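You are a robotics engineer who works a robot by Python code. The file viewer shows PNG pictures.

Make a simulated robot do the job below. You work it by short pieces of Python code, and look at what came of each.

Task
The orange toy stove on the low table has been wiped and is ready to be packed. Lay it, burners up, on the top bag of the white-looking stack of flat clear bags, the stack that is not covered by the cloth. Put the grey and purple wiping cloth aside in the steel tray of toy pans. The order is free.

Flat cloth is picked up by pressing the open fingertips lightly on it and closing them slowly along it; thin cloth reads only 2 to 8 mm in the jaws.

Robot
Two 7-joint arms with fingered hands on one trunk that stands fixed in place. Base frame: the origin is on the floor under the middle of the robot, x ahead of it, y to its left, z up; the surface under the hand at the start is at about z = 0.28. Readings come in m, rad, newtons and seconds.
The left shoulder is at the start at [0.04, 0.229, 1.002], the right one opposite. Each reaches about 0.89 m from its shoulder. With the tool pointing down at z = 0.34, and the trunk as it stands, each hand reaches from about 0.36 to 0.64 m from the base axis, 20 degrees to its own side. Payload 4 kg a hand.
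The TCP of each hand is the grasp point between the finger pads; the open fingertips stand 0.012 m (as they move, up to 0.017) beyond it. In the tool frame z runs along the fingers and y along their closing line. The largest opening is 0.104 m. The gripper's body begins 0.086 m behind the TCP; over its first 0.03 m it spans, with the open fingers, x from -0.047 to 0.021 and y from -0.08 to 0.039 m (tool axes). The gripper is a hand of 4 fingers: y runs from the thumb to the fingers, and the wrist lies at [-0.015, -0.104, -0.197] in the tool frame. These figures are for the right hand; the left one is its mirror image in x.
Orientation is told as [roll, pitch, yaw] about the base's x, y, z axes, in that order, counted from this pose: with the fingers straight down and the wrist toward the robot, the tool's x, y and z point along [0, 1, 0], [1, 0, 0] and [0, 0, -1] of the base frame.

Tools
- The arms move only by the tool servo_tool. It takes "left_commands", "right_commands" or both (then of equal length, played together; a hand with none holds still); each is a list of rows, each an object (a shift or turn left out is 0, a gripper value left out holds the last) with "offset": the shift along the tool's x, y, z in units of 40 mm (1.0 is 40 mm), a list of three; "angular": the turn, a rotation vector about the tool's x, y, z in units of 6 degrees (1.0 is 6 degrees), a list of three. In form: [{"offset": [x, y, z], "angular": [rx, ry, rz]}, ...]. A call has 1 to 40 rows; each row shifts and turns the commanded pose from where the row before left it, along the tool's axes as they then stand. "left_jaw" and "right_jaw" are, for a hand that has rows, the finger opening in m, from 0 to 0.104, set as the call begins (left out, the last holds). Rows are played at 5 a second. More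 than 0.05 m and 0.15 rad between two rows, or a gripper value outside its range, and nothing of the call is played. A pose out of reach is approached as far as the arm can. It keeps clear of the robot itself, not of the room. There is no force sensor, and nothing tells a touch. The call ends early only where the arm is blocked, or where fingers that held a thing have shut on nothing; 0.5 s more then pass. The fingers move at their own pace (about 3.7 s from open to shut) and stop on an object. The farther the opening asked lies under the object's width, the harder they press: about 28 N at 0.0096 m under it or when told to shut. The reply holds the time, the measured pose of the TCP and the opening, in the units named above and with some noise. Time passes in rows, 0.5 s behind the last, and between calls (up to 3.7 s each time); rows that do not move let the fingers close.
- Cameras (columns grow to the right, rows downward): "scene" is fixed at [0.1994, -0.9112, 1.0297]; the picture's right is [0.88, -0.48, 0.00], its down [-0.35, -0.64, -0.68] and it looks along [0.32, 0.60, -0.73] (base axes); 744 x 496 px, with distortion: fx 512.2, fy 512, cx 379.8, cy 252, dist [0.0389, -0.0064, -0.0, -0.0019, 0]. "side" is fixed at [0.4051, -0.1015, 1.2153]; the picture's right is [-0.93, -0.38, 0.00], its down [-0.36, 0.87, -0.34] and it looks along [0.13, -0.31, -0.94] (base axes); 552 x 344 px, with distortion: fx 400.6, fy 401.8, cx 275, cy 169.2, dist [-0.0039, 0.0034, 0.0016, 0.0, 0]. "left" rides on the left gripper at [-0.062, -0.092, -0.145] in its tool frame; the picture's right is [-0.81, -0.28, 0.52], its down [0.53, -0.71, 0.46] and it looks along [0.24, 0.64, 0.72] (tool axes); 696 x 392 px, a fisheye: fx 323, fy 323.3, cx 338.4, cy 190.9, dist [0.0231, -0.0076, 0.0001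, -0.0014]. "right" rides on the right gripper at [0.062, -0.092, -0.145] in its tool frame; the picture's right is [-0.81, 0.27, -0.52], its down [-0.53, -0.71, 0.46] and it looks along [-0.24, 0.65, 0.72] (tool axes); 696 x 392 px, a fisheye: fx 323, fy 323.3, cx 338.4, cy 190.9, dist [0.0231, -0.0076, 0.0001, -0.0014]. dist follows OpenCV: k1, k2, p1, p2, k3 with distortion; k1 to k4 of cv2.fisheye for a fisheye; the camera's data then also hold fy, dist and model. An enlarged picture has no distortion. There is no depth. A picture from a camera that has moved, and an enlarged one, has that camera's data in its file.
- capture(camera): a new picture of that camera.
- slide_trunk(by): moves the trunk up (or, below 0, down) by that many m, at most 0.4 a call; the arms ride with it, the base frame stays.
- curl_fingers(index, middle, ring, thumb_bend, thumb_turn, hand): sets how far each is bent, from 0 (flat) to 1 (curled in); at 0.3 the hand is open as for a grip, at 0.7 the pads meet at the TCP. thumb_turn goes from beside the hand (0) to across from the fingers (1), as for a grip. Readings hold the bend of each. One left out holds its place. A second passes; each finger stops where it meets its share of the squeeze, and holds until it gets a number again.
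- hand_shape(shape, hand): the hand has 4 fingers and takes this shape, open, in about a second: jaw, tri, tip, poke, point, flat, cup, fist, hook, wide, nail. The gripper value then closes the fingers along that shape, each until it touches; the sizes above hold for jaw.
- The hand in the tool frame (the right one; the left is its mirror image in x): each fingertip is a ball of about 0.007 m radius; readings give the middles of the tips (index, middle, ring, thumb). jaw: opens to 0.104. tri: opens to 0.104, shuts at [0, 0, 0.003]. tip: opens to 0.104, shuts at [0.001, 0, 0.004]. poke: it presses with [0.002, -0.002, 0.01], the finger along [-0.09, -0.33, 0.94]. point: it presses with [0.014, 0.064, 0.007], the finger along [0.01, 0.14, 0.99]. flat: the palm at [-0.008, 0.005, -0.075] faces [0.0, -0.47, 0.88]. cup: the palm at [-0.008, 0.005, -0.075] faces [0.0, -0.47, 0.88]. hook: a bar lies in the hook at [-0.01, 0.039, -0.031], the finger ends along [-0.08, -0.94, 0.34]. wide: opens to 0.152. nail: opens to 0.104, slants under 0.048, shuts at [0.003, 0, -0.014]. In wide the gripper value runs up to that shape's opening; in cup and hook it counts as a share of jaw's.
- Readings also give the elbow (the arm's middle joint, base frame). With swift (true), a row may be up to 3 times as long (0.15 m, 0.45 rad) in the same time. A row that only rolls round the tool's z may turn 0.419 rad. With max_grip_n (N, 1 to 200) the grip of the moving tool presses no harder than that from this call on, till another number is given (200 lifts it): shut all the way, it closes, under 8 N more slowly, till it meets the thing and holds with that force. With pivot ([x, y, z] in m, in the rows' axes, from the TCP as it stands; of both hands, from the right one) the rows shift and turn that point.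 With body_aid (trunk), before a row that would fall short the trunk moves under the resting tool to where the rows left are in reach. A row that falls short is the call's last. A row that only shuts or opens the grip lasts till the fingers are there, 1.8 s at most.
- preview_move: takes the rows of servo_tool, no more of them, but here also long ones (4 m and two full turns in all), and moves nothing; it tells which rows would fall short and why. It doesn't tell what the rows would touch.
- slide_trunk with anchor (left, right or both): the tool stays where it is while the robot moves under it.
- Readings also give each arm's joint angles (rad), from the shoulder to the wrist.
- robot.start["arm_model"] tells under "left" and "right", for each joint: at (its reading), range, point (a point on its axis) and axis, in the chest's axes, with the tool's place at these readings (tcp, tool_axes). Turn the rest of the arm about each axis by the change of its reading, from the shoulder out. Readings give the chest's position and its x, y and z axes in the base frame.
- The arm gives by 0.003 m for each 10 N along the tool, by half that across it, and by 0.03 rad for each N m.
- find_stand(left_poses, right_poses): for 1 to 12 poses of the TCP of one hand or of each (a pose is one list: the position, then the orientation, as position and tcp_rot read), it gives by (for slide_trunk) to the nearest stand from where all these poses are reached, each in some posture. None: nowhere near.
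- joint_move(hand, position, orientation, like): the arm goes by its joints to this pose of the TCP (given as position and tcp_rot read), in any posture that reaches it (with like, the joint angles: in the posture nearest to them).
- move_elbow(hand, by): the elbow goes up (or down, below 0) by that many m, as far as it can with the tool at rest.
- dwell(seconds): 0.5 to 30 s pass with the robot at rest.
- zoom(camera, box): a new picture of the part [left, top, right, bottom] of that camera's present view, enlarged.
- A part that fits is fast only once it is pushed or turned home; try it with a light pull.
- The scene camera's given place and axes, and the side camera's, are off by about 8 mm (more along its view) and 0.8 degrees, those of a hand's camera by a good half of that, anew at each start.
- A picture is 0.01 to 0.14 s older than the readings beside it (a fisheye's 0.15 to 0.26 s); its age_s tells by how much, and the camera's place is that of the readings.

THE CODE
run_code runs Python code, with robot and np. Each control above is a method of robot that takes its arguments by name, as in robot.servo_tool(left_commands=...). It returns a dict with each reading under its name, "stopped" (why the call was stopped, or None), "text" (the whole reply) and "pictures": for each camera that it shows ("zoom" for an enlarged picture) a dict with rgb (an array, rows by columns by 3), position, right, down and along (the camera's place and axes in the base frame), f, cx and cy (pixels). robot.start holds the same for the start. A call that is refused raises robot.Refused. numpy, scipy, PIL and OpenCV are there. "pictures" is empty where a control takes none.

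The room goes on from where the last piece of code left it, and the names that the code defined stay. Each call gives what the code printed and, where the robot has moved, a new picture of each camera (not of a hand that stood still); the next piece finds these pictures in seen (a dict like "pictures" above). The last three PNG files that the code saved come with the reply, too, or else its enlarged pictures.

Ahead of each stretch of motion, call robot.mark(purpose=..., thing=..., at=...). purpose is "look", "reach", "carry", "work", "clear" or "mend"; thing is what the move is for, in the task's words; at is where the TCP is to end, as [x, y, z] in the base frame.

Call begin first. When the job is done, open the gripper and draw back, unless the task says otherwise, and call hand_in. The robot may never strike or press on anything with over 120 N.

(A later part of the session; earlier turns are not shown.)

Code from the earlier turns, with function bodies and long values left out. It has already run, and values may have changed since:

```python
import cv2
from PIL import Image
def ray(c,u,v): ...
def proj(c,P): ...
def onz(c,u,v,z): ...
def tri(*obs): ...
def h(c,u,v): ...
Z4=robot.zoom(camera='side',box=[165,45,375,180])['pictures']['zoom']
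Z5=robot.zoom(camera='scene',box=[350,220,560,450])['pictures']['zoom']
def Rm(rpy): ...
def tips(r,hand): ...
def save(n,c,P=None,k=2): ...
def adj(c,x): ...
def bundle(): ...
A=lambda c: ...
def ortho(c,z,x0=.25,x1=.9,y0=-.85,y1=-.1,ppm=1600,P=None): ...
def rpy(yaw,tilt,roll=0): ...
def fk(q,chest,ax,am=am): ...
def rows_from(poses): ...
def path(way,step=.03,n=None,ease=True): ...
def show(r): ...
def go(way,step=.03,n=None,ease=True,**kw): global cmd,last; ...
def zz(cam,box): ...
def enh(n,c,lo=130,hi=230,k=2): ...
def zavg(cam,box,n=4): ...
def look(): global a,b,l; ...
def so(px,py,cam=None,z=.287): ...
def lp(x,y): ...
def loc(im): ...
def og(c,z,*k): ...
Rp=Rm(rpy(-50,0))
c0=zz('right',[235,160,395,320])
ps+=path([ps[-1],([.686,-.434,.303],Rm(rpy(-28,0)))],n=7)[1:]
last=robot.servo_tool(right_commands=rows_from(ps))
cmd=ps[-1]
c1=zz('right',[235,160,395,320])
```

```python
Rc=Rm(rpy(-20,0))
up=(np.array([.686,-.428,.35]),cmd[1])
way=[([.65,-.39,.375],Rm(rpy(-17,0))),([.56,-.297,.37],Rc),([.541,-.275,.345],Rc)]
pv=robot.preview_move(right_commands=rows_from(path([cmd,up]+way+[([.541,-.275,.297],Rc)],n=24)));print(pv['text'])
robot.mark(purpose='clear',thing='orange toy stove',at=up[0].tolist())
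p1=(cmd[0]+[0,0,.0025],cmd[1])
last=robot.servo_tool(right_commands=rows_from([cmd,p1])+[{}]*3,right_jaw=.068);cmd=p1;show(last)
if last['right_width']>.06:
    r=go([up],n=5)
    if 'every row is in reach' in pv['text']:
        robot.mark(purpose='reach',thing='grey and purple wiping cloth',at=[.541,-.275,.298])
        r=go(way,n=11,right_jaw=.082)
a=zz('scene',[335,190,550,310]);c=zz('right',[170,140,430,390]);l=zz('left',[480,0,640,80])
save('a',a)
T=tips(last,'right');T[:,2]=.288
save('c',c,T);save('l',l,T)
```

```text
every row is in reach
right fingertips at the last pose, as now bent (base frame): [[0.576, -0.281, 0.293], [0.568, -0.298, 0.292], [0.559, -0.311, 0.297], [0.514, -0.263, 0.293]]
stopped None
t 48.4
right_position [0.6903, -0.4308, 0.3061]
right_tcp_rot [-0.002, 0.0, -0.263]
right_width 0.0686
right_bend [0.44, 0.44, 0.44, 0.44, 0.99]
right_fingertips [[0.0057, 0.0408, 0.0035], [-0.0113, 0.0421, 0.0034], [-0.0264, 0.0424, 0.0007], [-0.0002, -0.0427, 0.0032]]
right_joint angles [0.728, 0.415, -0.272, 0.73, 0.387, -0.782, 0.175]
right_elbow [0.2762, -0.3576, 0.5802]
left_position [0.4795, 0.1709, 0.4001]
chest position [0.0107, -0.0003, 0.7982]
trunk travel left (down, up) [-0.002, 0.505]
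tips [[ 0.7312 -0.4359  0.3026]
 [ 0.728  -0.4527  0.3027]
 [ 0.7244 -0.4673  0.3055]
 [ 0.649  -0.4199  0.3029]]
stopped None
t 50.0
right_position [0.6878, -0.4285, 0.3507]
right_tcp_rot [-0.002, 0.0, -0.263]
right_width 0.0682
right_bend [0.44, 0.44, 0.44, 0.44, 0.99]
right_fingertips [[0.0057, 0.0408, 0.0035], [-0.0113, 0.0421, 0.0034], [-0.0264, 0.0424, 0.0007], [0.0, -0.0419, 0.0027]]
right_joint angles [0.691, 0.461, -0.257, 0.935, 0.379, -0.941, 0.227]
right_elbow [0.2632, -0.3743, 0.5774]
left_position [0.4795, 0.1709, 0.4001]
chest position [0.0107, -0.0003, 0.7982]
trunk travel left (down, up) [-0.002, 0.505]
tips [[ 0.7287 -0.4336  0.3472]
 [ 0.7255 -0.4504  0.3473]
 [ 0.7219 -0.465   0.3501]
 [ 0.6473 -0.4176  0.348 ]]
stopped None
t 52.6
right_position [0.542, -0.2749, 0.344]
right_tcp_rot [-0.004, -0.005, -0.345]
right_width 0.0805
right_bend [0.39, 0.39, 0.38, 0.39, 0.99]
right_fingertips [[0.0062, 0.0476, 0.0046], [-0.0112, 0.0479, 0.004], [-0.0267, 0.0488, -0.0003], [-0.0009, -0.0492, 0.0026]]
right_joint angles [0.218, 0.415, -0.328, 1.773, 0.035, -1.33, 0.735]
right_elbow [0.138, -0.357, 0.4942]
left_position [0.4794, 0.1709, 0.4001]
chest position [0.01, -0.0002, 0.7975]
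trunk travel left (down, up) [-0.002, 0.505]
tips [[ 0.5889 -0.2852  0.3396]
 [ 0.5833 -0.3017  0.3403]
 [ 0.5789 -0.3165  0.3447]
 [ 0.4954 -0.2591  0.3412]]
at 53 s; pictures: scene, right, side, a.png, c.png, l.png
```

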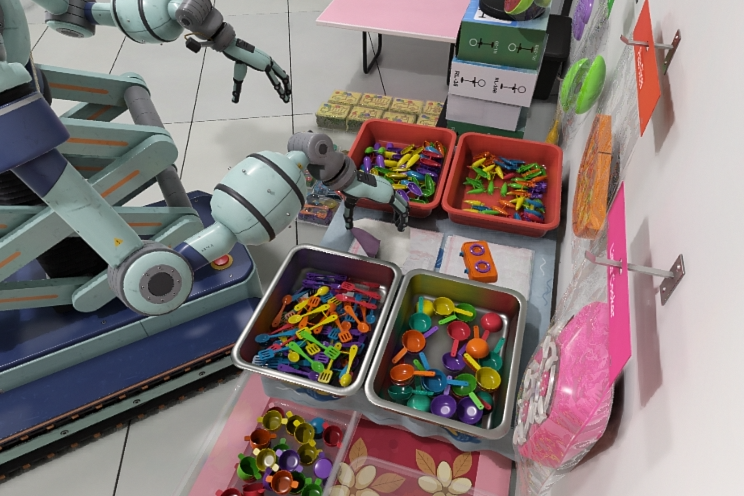

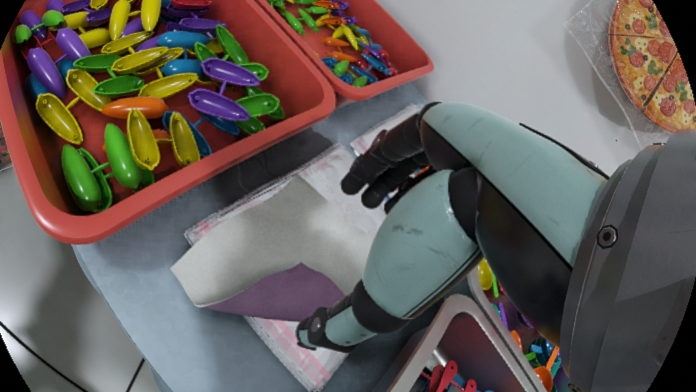

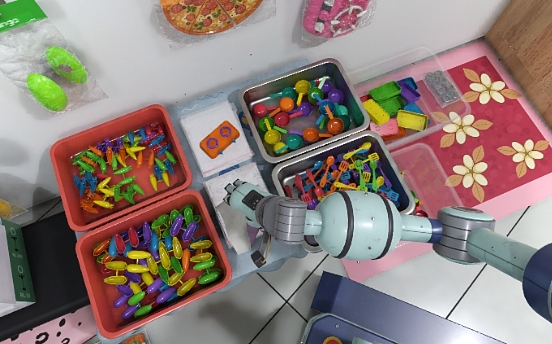

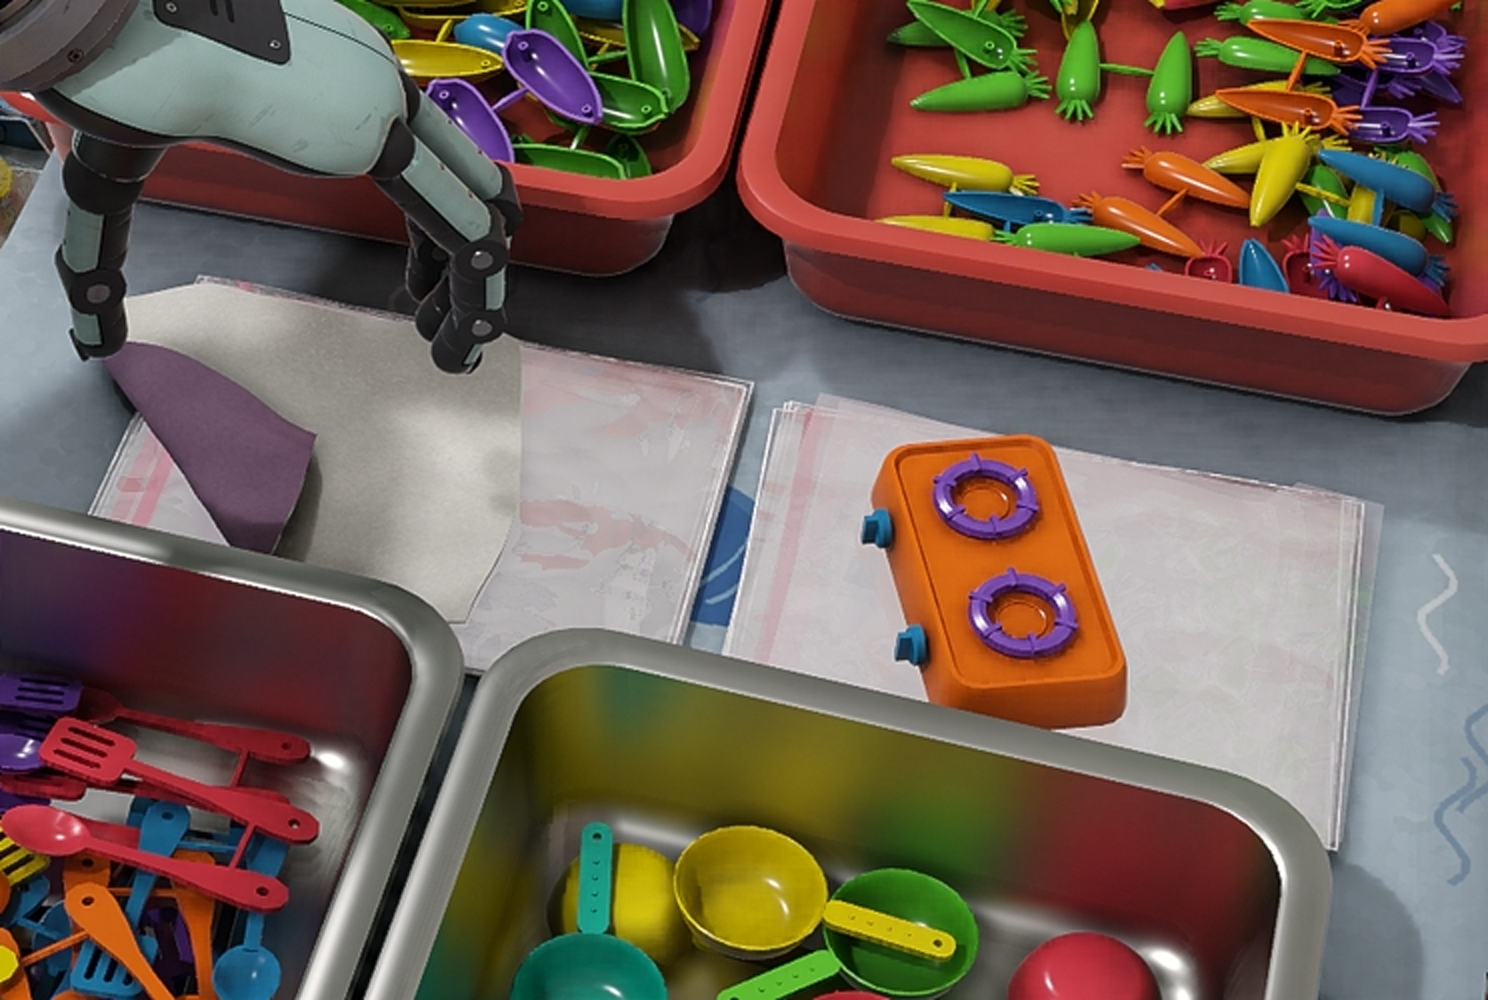

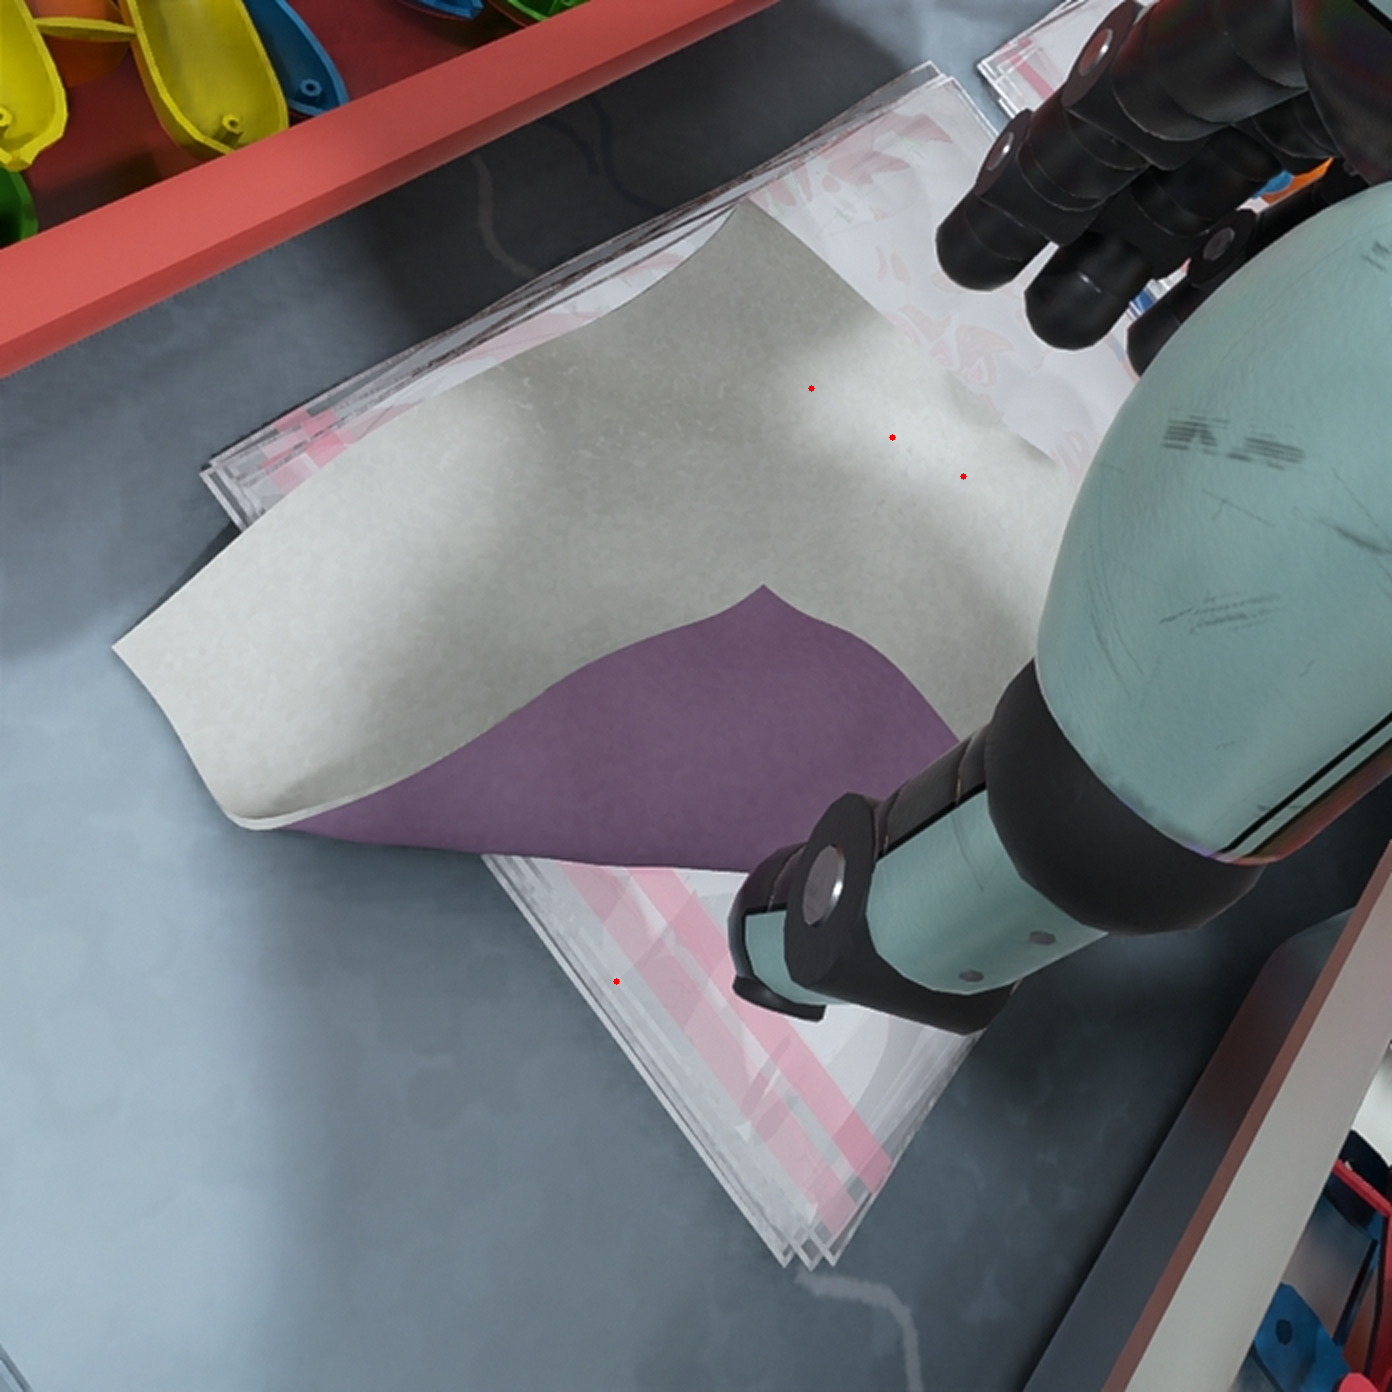

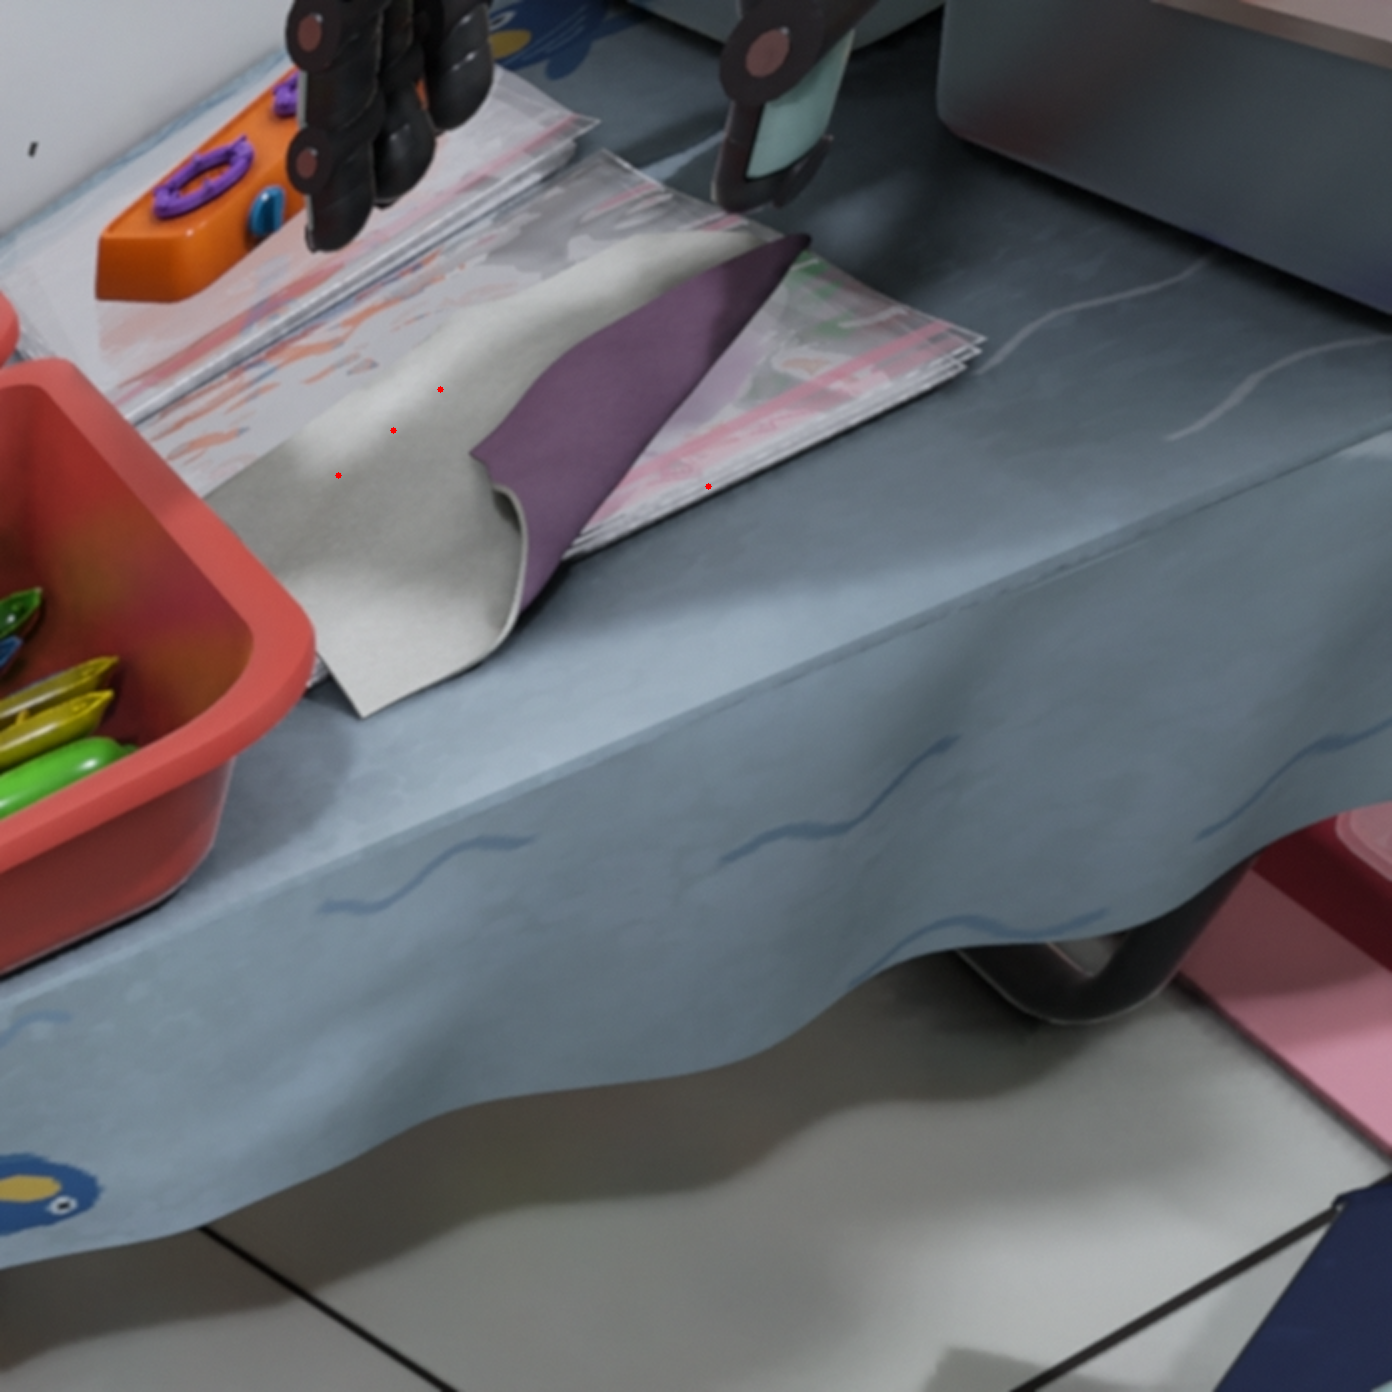

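```python
robot.mark(purpose='reach',thing='grey and purple wiping cloth',at=[.542,-.277,.298])
r=go([([.542,-.277,.298],Rc)],n=7)
if not r['stopped']:
    last=robot.servo_tool(right_commands=[{}]*16,right_jaw=0.0,max_grip_n=7);show(last)
def look2():
    global a,c,l
    a=zz('scene',[300,150,470,290]);c=zz('right',[170,140,430,390]);l=zz('left',[480,0,640,80])
    save('a',a,k=1);save('c',c,k=1);save('l',l)
look2()
```

```text
stopped None
t 54.3
right_position [0.5429, -0.2774, 0.2992]
right_tcp_rot [-0.004, -0.005, -0.345]
right_width 0.0805
right_bend [0.39, 0.39, 0.38, 0.39, 0.99]
right_fingertips [[0.0062, 0.0476, 0.0046], [-0.0112, 0.0479, 0.004], [-0.0267, 0.0488, -0.0003], [-0.0009, -0.0492, 0.0026]]
right_joint angles [0.195, 0.391, -0.342, 1.653, -0.002, -1.197, 0.75]
right_elbow [0.1309, -0.3504, 0.4883]
left_position [0.4794, 0.1709, 0.4001]
chest position [0.0099, -0.0001, 0.7975]
trunk travel left (down, up) [-0.002, 0.505]
tips [[ 0.5898 -0.2877  0.2948]
 [ 0.5842 -0.3042  0.2955]
 [ 0.5798 -0.319   0.2999]
 [ 0.4963 -0.2616  0.2964]]
stopped None
t 61.1
right_position [0.5437, -0.2762, 0.3009]
right_tcp_rot [-0.003, -0.005, -0.345]
right_width 0.0
right_bend [0.68, 0.7, 0.71, 0.7, 1.0]
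right_fingertips [[0.006, 0.0043, 0.0054], [-0.0112, 0.0045, 0.0049], [-0.0277, 0.0005, 0.0002], [0.0013, -0.0114, 0.0056]]
right_joint angles [0.197, 0.393, -0.34, 1.655, 0.0, -1.201, 0.749]
right_elbow [0.1296, -0.3515, 0.4885]
left_position [0.4794, 0.171, 0.4002]
chest position [0.0097, -0.0001, 0.7975]
trunk travel left (down, up) [-0.002, 0.505]
tips [[ 0.5498 -0.272   0.2955]
 [ 0.5442 -0.2883  0.2961]
 [ 0.5348 -0.3024  0.3008]
 [ 0.5334 -0.2711  0.2952]]
at 62 s; pictures: scene, right, side, a.png, c.png, l.png
```

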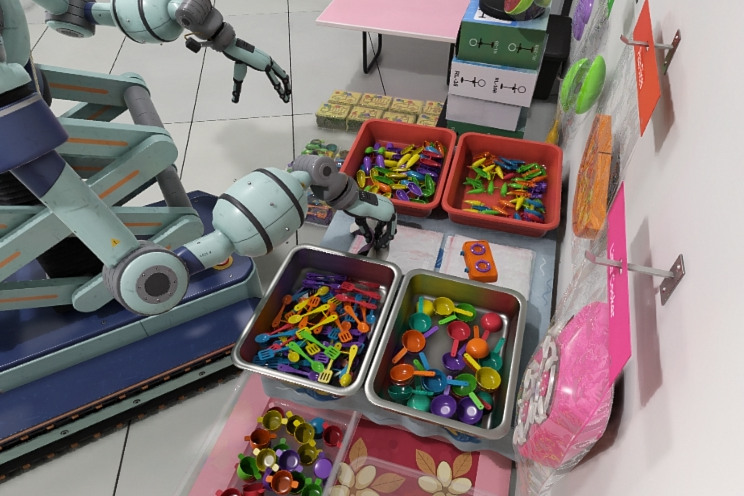

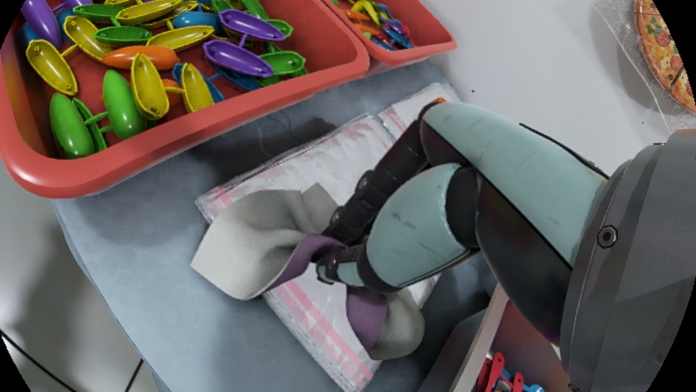

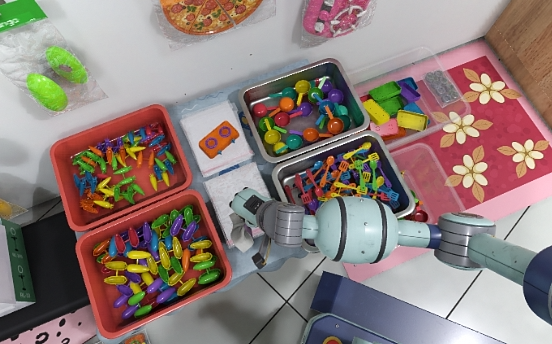

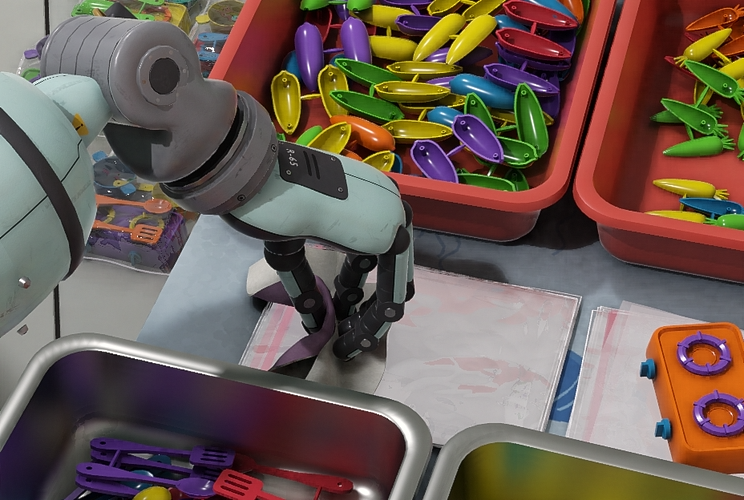

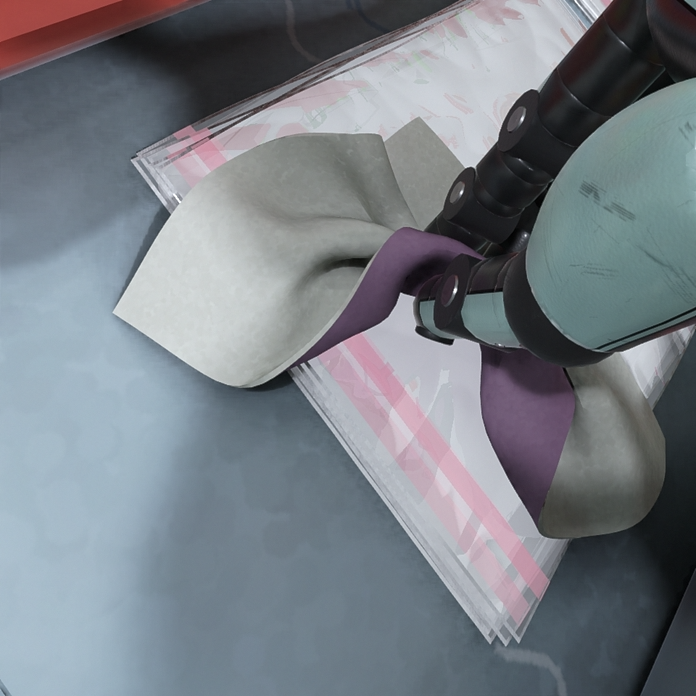

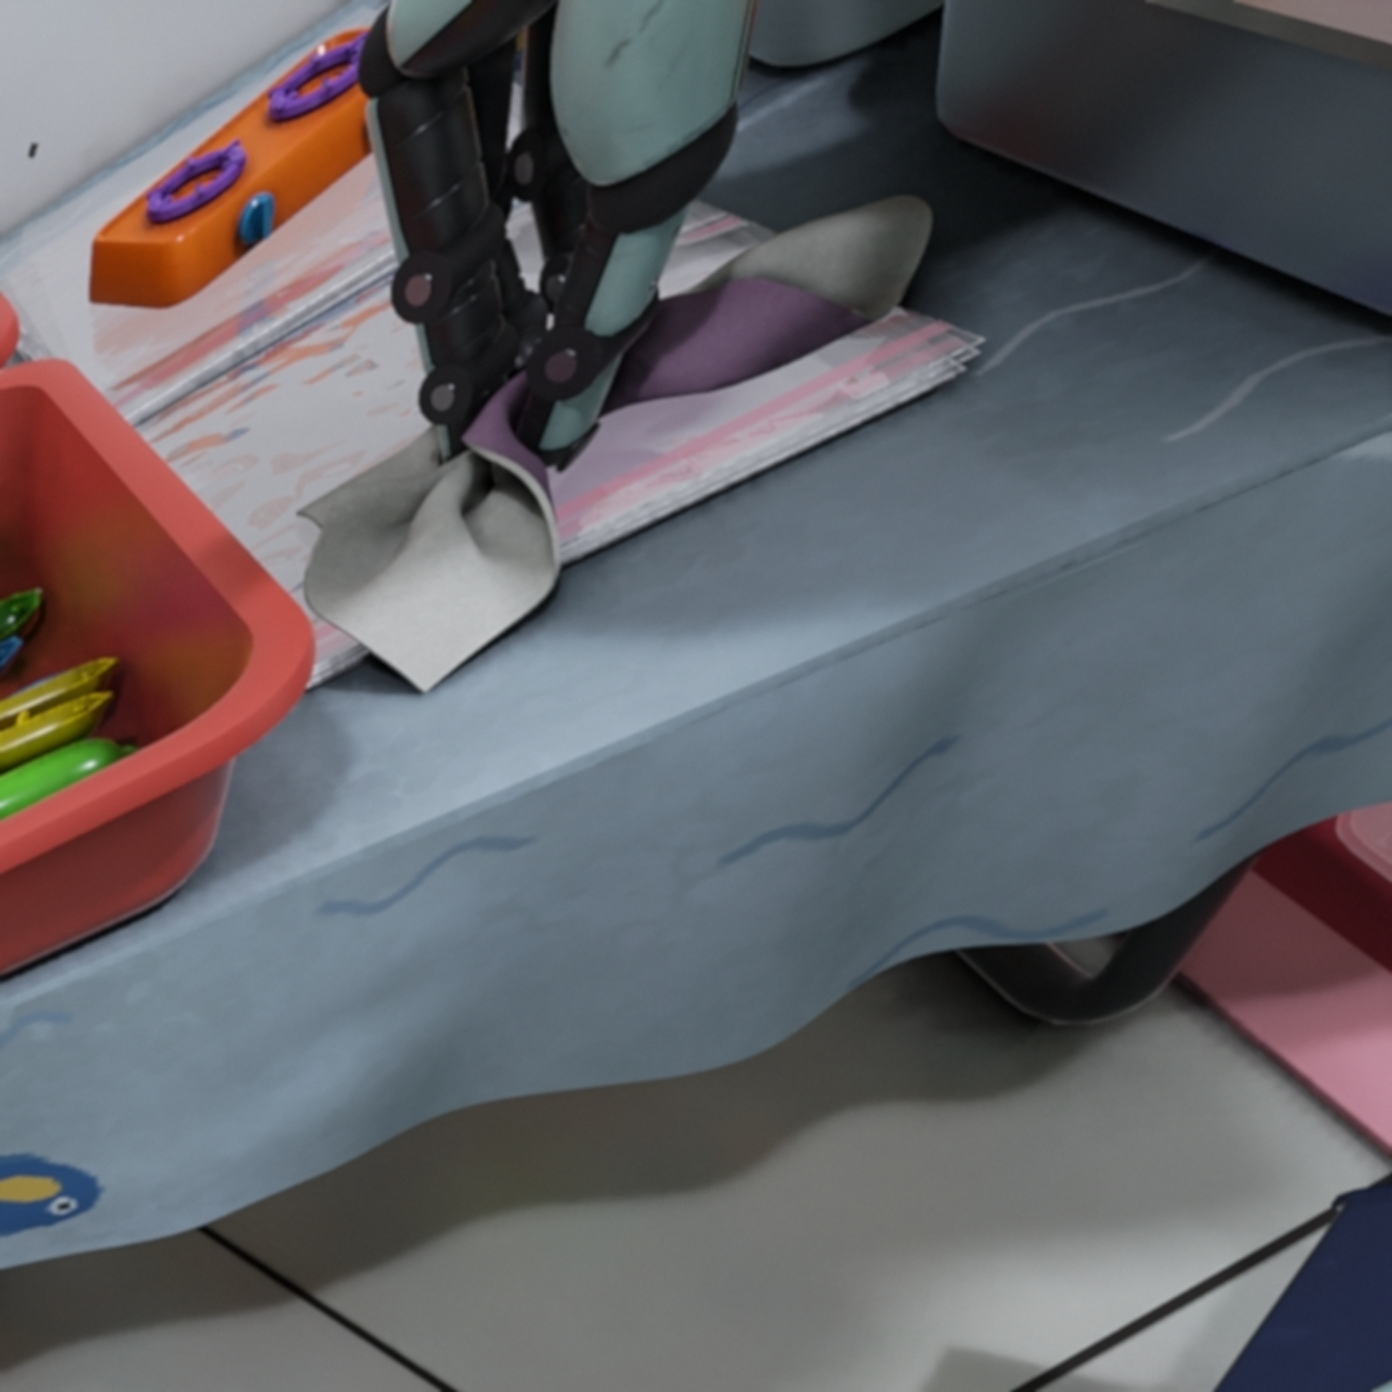

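```python
def stove():
    s=zz('scene',[435,220,545,295]);im=s['rgb'].astype(int)
    m=((im[...,2]>im[...,1]+35)&(im[...,0]>im[...,1]+15)).astype(np.uint8)
    m=cv2.morphologyEx(m,cv2.MORPH_CLOSE,np.ones((7,7),np.uint8))
    cs=sorted(cv2.findContours(m,cv2.RETR_EXTERNAL,cv2.CHAIN_APPROX_NONE)[0],key=lambda q:-cv2.contourArea(cv2.convexHull(q)))[:2]
    P=[]
    for q in cs:
        M=cv2.moments(cv2.convexHull(q));P.append(onz(s,M['m10']/M['m00'],M['m01']/M['m00'],.311))
    P=np.array(sorted(P,key=lambda p:-p[1]));d=P[0]-P[1]
    print('stove',P.mean(0),np.degrees(np.arctan2(d[1],d[0]))-90,np.linalg.norm(d))
stove()
robot.mark(purpose='carry',thing='grey and purple wiping cloth',at=[.525,-.545,.35])
r=go([([.542,-.279,.36],Rc),([.543,-.295,.43],Rm(rpy(-23,0)))],n=8,right_jaw=0.0,max_grip_n=15)
look2();stove()
```

```text
stove [ 0.6926 -0.4312  0.311 ] -25.91429023015928 0.04435345853777621
stopped None
t 65.2
right_position [0.5439, -0.296, 0.4303]
right_tcp_rot [0.0, 0.0, -0.398]
right_width 0.0
right_bend [0.68, 0.7, 0.71, 0.7, 1.0]
right_fingertips [[0.002, 0.0061, 0.0055], [-0.0111, 0.0056, 0.0052], [-0.0277, 0.0005, 0.0002], [-0.0008, -0.0108, 0.0043]]
right_joint angles [0.304, 0.459, -0.258, 1.923, 0.115, -1.571, 0.71]
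right_elbow [0.1644, -0.3735, 0.5097]
left_position [0.4795, 0.1709, 0.4001]
chest position [0.01, -0.0002, 0.7977]
trunk travel left (down, up) [-0.002, 0.505]
tips [[ 0.5503 -0.2965  0.4248]
 [ 0.5448 -0.3084  0.4251]
 [ 0.5336 -0.3217  0.4301]
 [ 0.5336 -0.2926  0.426 ]]
stove [ 0.6926 -0.4312  0.311 ] -25.900872893388012 0.044333182161835565
at 65 s; pictures: scene, right, side, a.png, c.png, l.png
```

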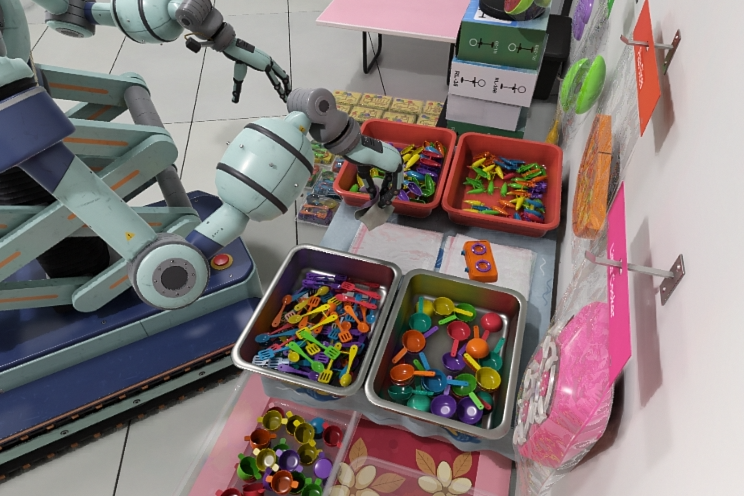

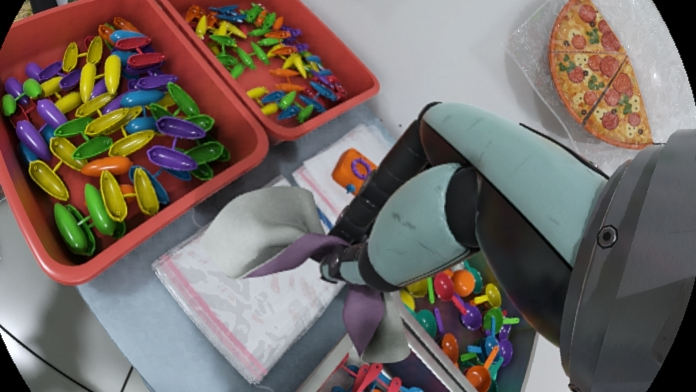

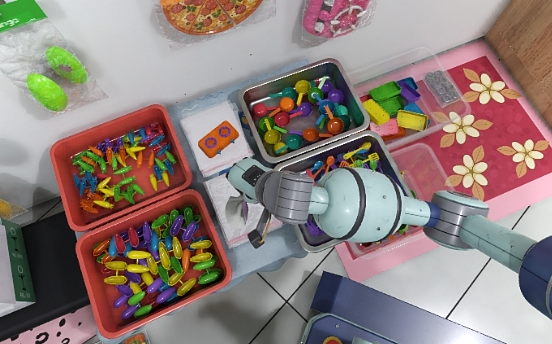

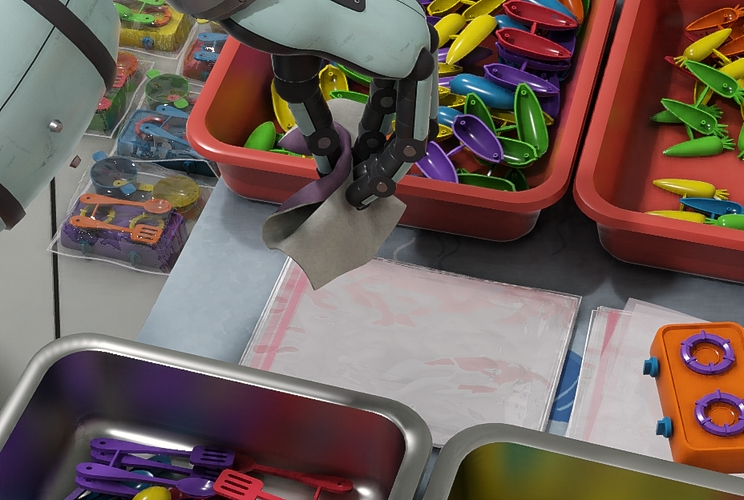

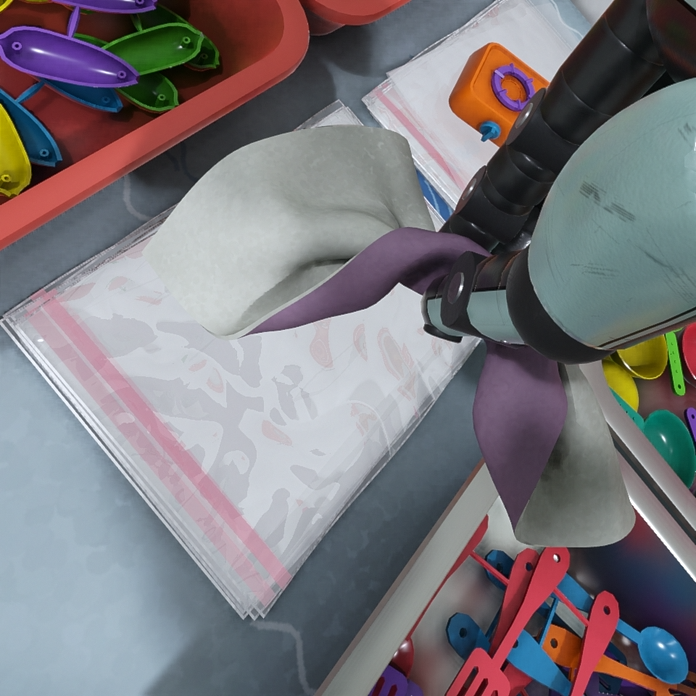

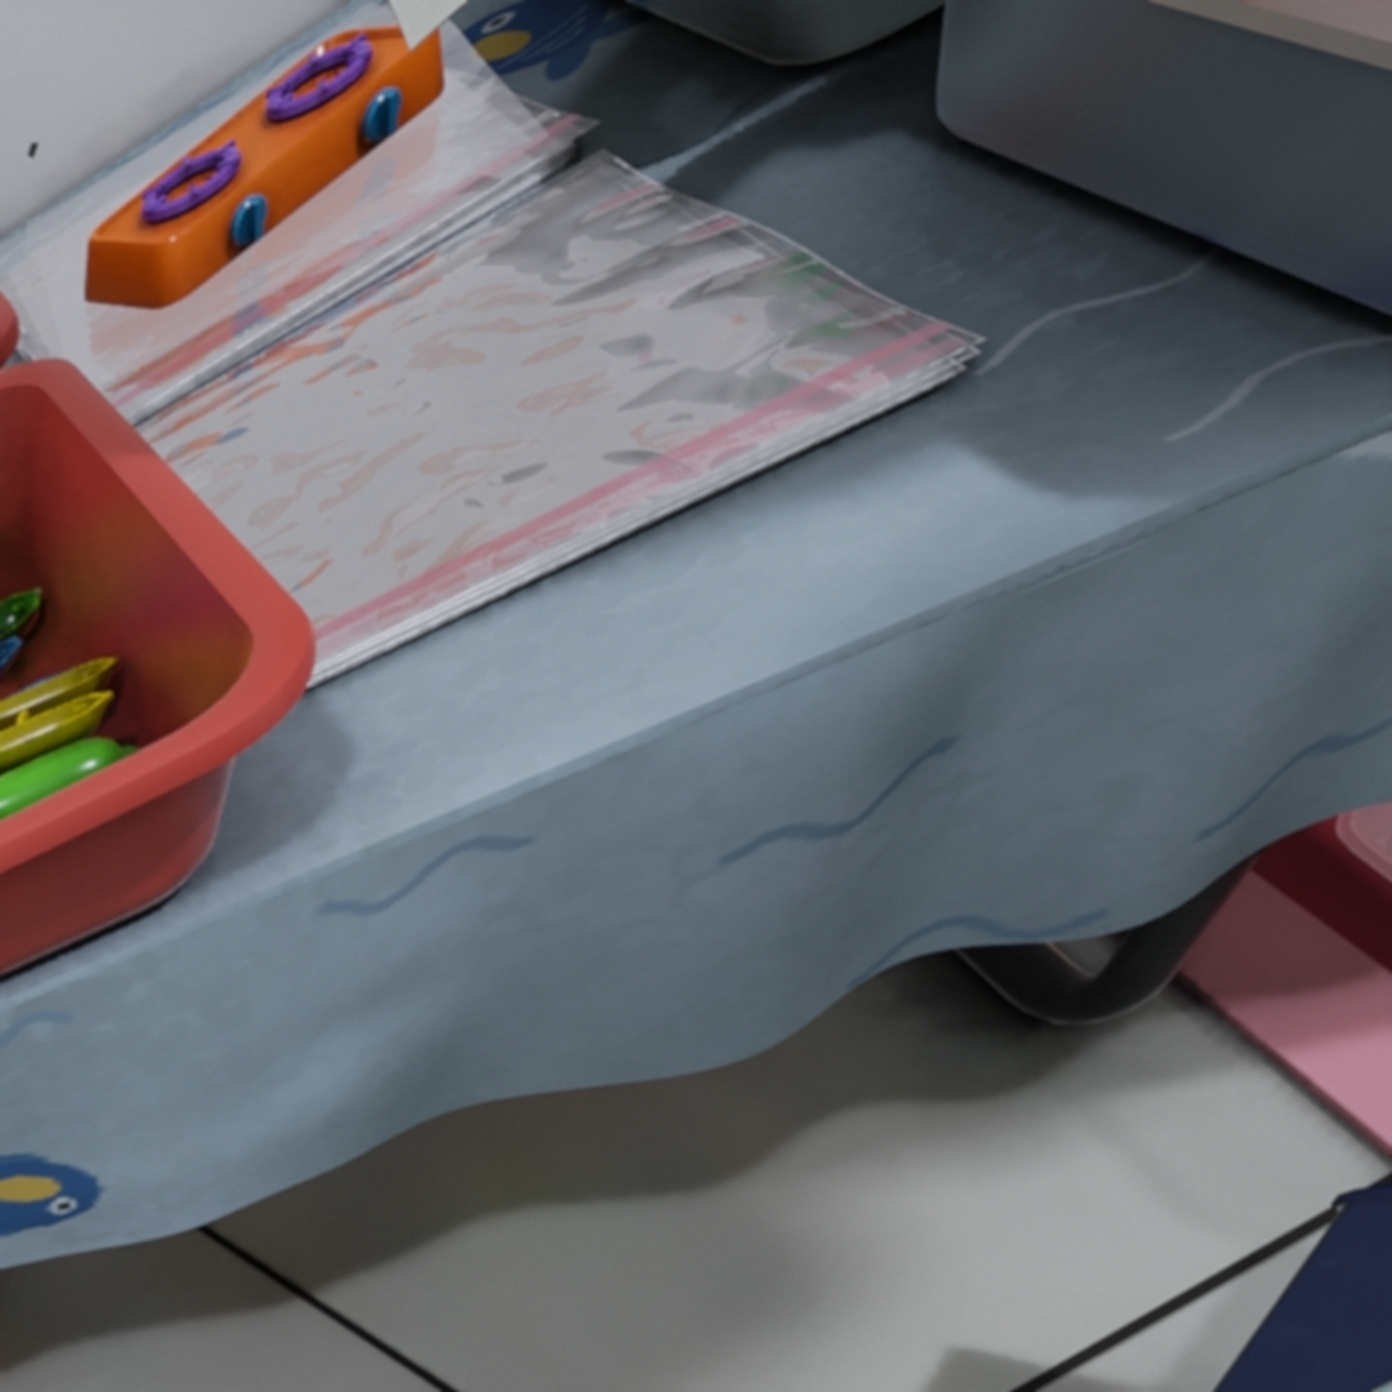

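```python
aZ4,aZ5=A(Z4),A(Z5)
for n,(o1,o2) in {'orange inv':((636,305),(842,553)),'red':((615,381),(761,481)),'purple':((731,330),(738,613)),'brown':((762,461),(564,523)),'blue':((846,320),(656,694)),'yellow':((722,213),(888,686)),'green':((786,254),(786,716)),'red handle':((709,349),(739,587)),'yellow handle':((699,299),(794,589)),'orange handle':((844,321),(650,669))}.items():
    print(n,tri(h(aZ4,*o1),h(aZ5,*o2)))
print('low corner L',tri(h(l,412,48),(c,141,257)))
Rt=Rm(rpy(-45,0))
way=[([.54,-.42,.435],Rm(rpy(-34,0))),([.532,-.548,.42],Rt),([.531,-.559,.375],Rt),([.531,-.559,.335],Rt)]
print(robot.preview_move(right_commands=rows_from(path([cmd]+way,n=18)))['text'])
```

```text
orange inv (array([ 0.5707, -0.5878,  0.3009]), [0.0003, 0.0003])
red (array([ 0.5639, -0.5444,  0.2995]), [0.0007, 0.0007])
purple (array([ 0.5204, -0.5912,  0.3025]), [0.0006, 0.0006])
brown (array([ 0.4811, -0.5275,  0.3074]), [0.0001, 0.0001])
blue (array([ 0.4687, -0.6107,  0.3162]), [0.0001, 0.0001])
yellow (array([ 0.547 , -0.647 ,  0.3117]), [0.0004, 0.0004])
green (array([ 0.5088, -0.6382,  0.3094]), [0.0009, 0.0009])
red handle (array([ 0.5282, -0.5798,  0.2981]), [0.0003, 0.0003])
yellow handle (array([ 0.5405, -0.5968,  0.3116]), [0.0002, 0.0002])
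orange handle (array([ 0.4689, -0.605 ,  0.3249]), [0.0002, 0.0002])
low corner L (array([ 0.5468, -0.2245,  0.4003]), [0.0007, 0.0007])
every row is in reach
right fingertips at the last pose, as now bent (base frame): [[0.538, -0.562, 0.33], [0.529, -0.571, 0.33], [0.513, -0.579, 0.334], [0.525, -0.553, 0.331]]
at 65 s; pictures: scene, side
```

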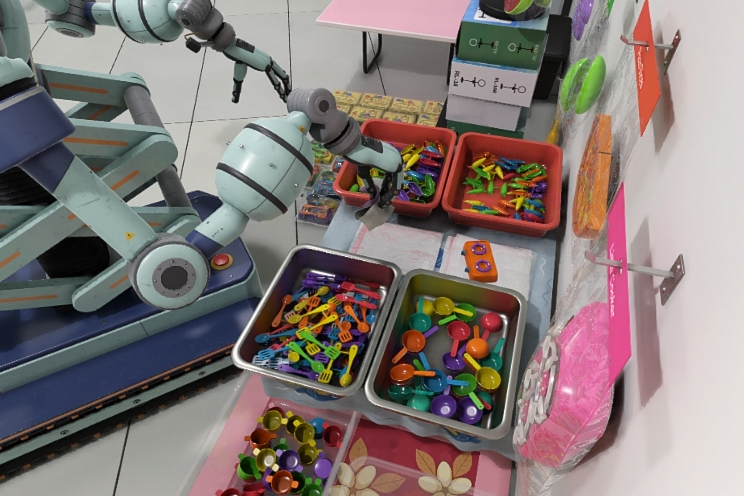

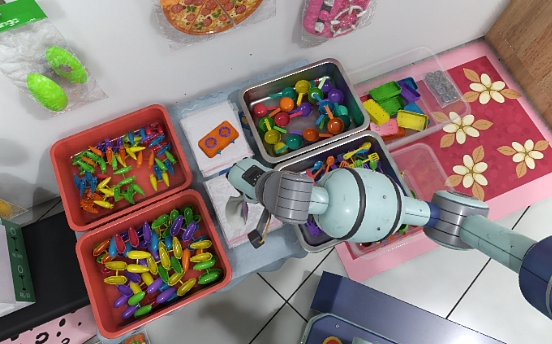

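```python
way=[([.54,-.42,.432],Rm(rpy(-34,0))),([.536,-.542,.415],Rt),([.535,-.556,.378],Rt),([.535,-.556,.336],Rt)]
robot.mark(purpose='carry',thing='grey and purple wiping cloth',at=[.535,-.556,.336])
r=go(way,n=20)
a=zz('scene',[350,220,560,450]);c=zz('right',[150,120,450,390])
save('a',a);save('c',c,k=1);stove()
```

```text
stopped None
t 69.7
right_position [0.5377, -0.5565, 0.3368]
right_tcp_rot [0.002, -0.002, -0.779]
right_width 0.0
right_bend [0.68, 0.7, 0.71, 0.7, 1.0]
right_fingertips [[0.002, 0.0049, 0.0049], [-0.0111, 0.0056, 0.0052], [-0.0277, 0.0005, 0.0002], [-0.0008, -0.0108, 0.0043]]
right_joint angles [0.234, 0.613, 0.054, 1.377, 0.188, -1.143, 0.695]
right_elbow [0.1346, -0.4278, 0.5308]
left_position [0.4795, 0.1709, 0.4001]
chest position [0.0113, -0.0004, 0.7993]
trunk travel left (down, up) [-0.002, 0.505]
tips [[ 0.5426 -0.5585  0.3319]
 [ 0.5339 -0.5683  0.3316]
 [ 0.5186 -0.5766  0.3365]
 [ 0.5295 -0.5495  0.3325]]
stove [ 0.6926 -0.4312  0.311 ] -25.888058758020975 0.0443214740396369
at 70 s; pictures: scene, right, side, a.png, c.png
```

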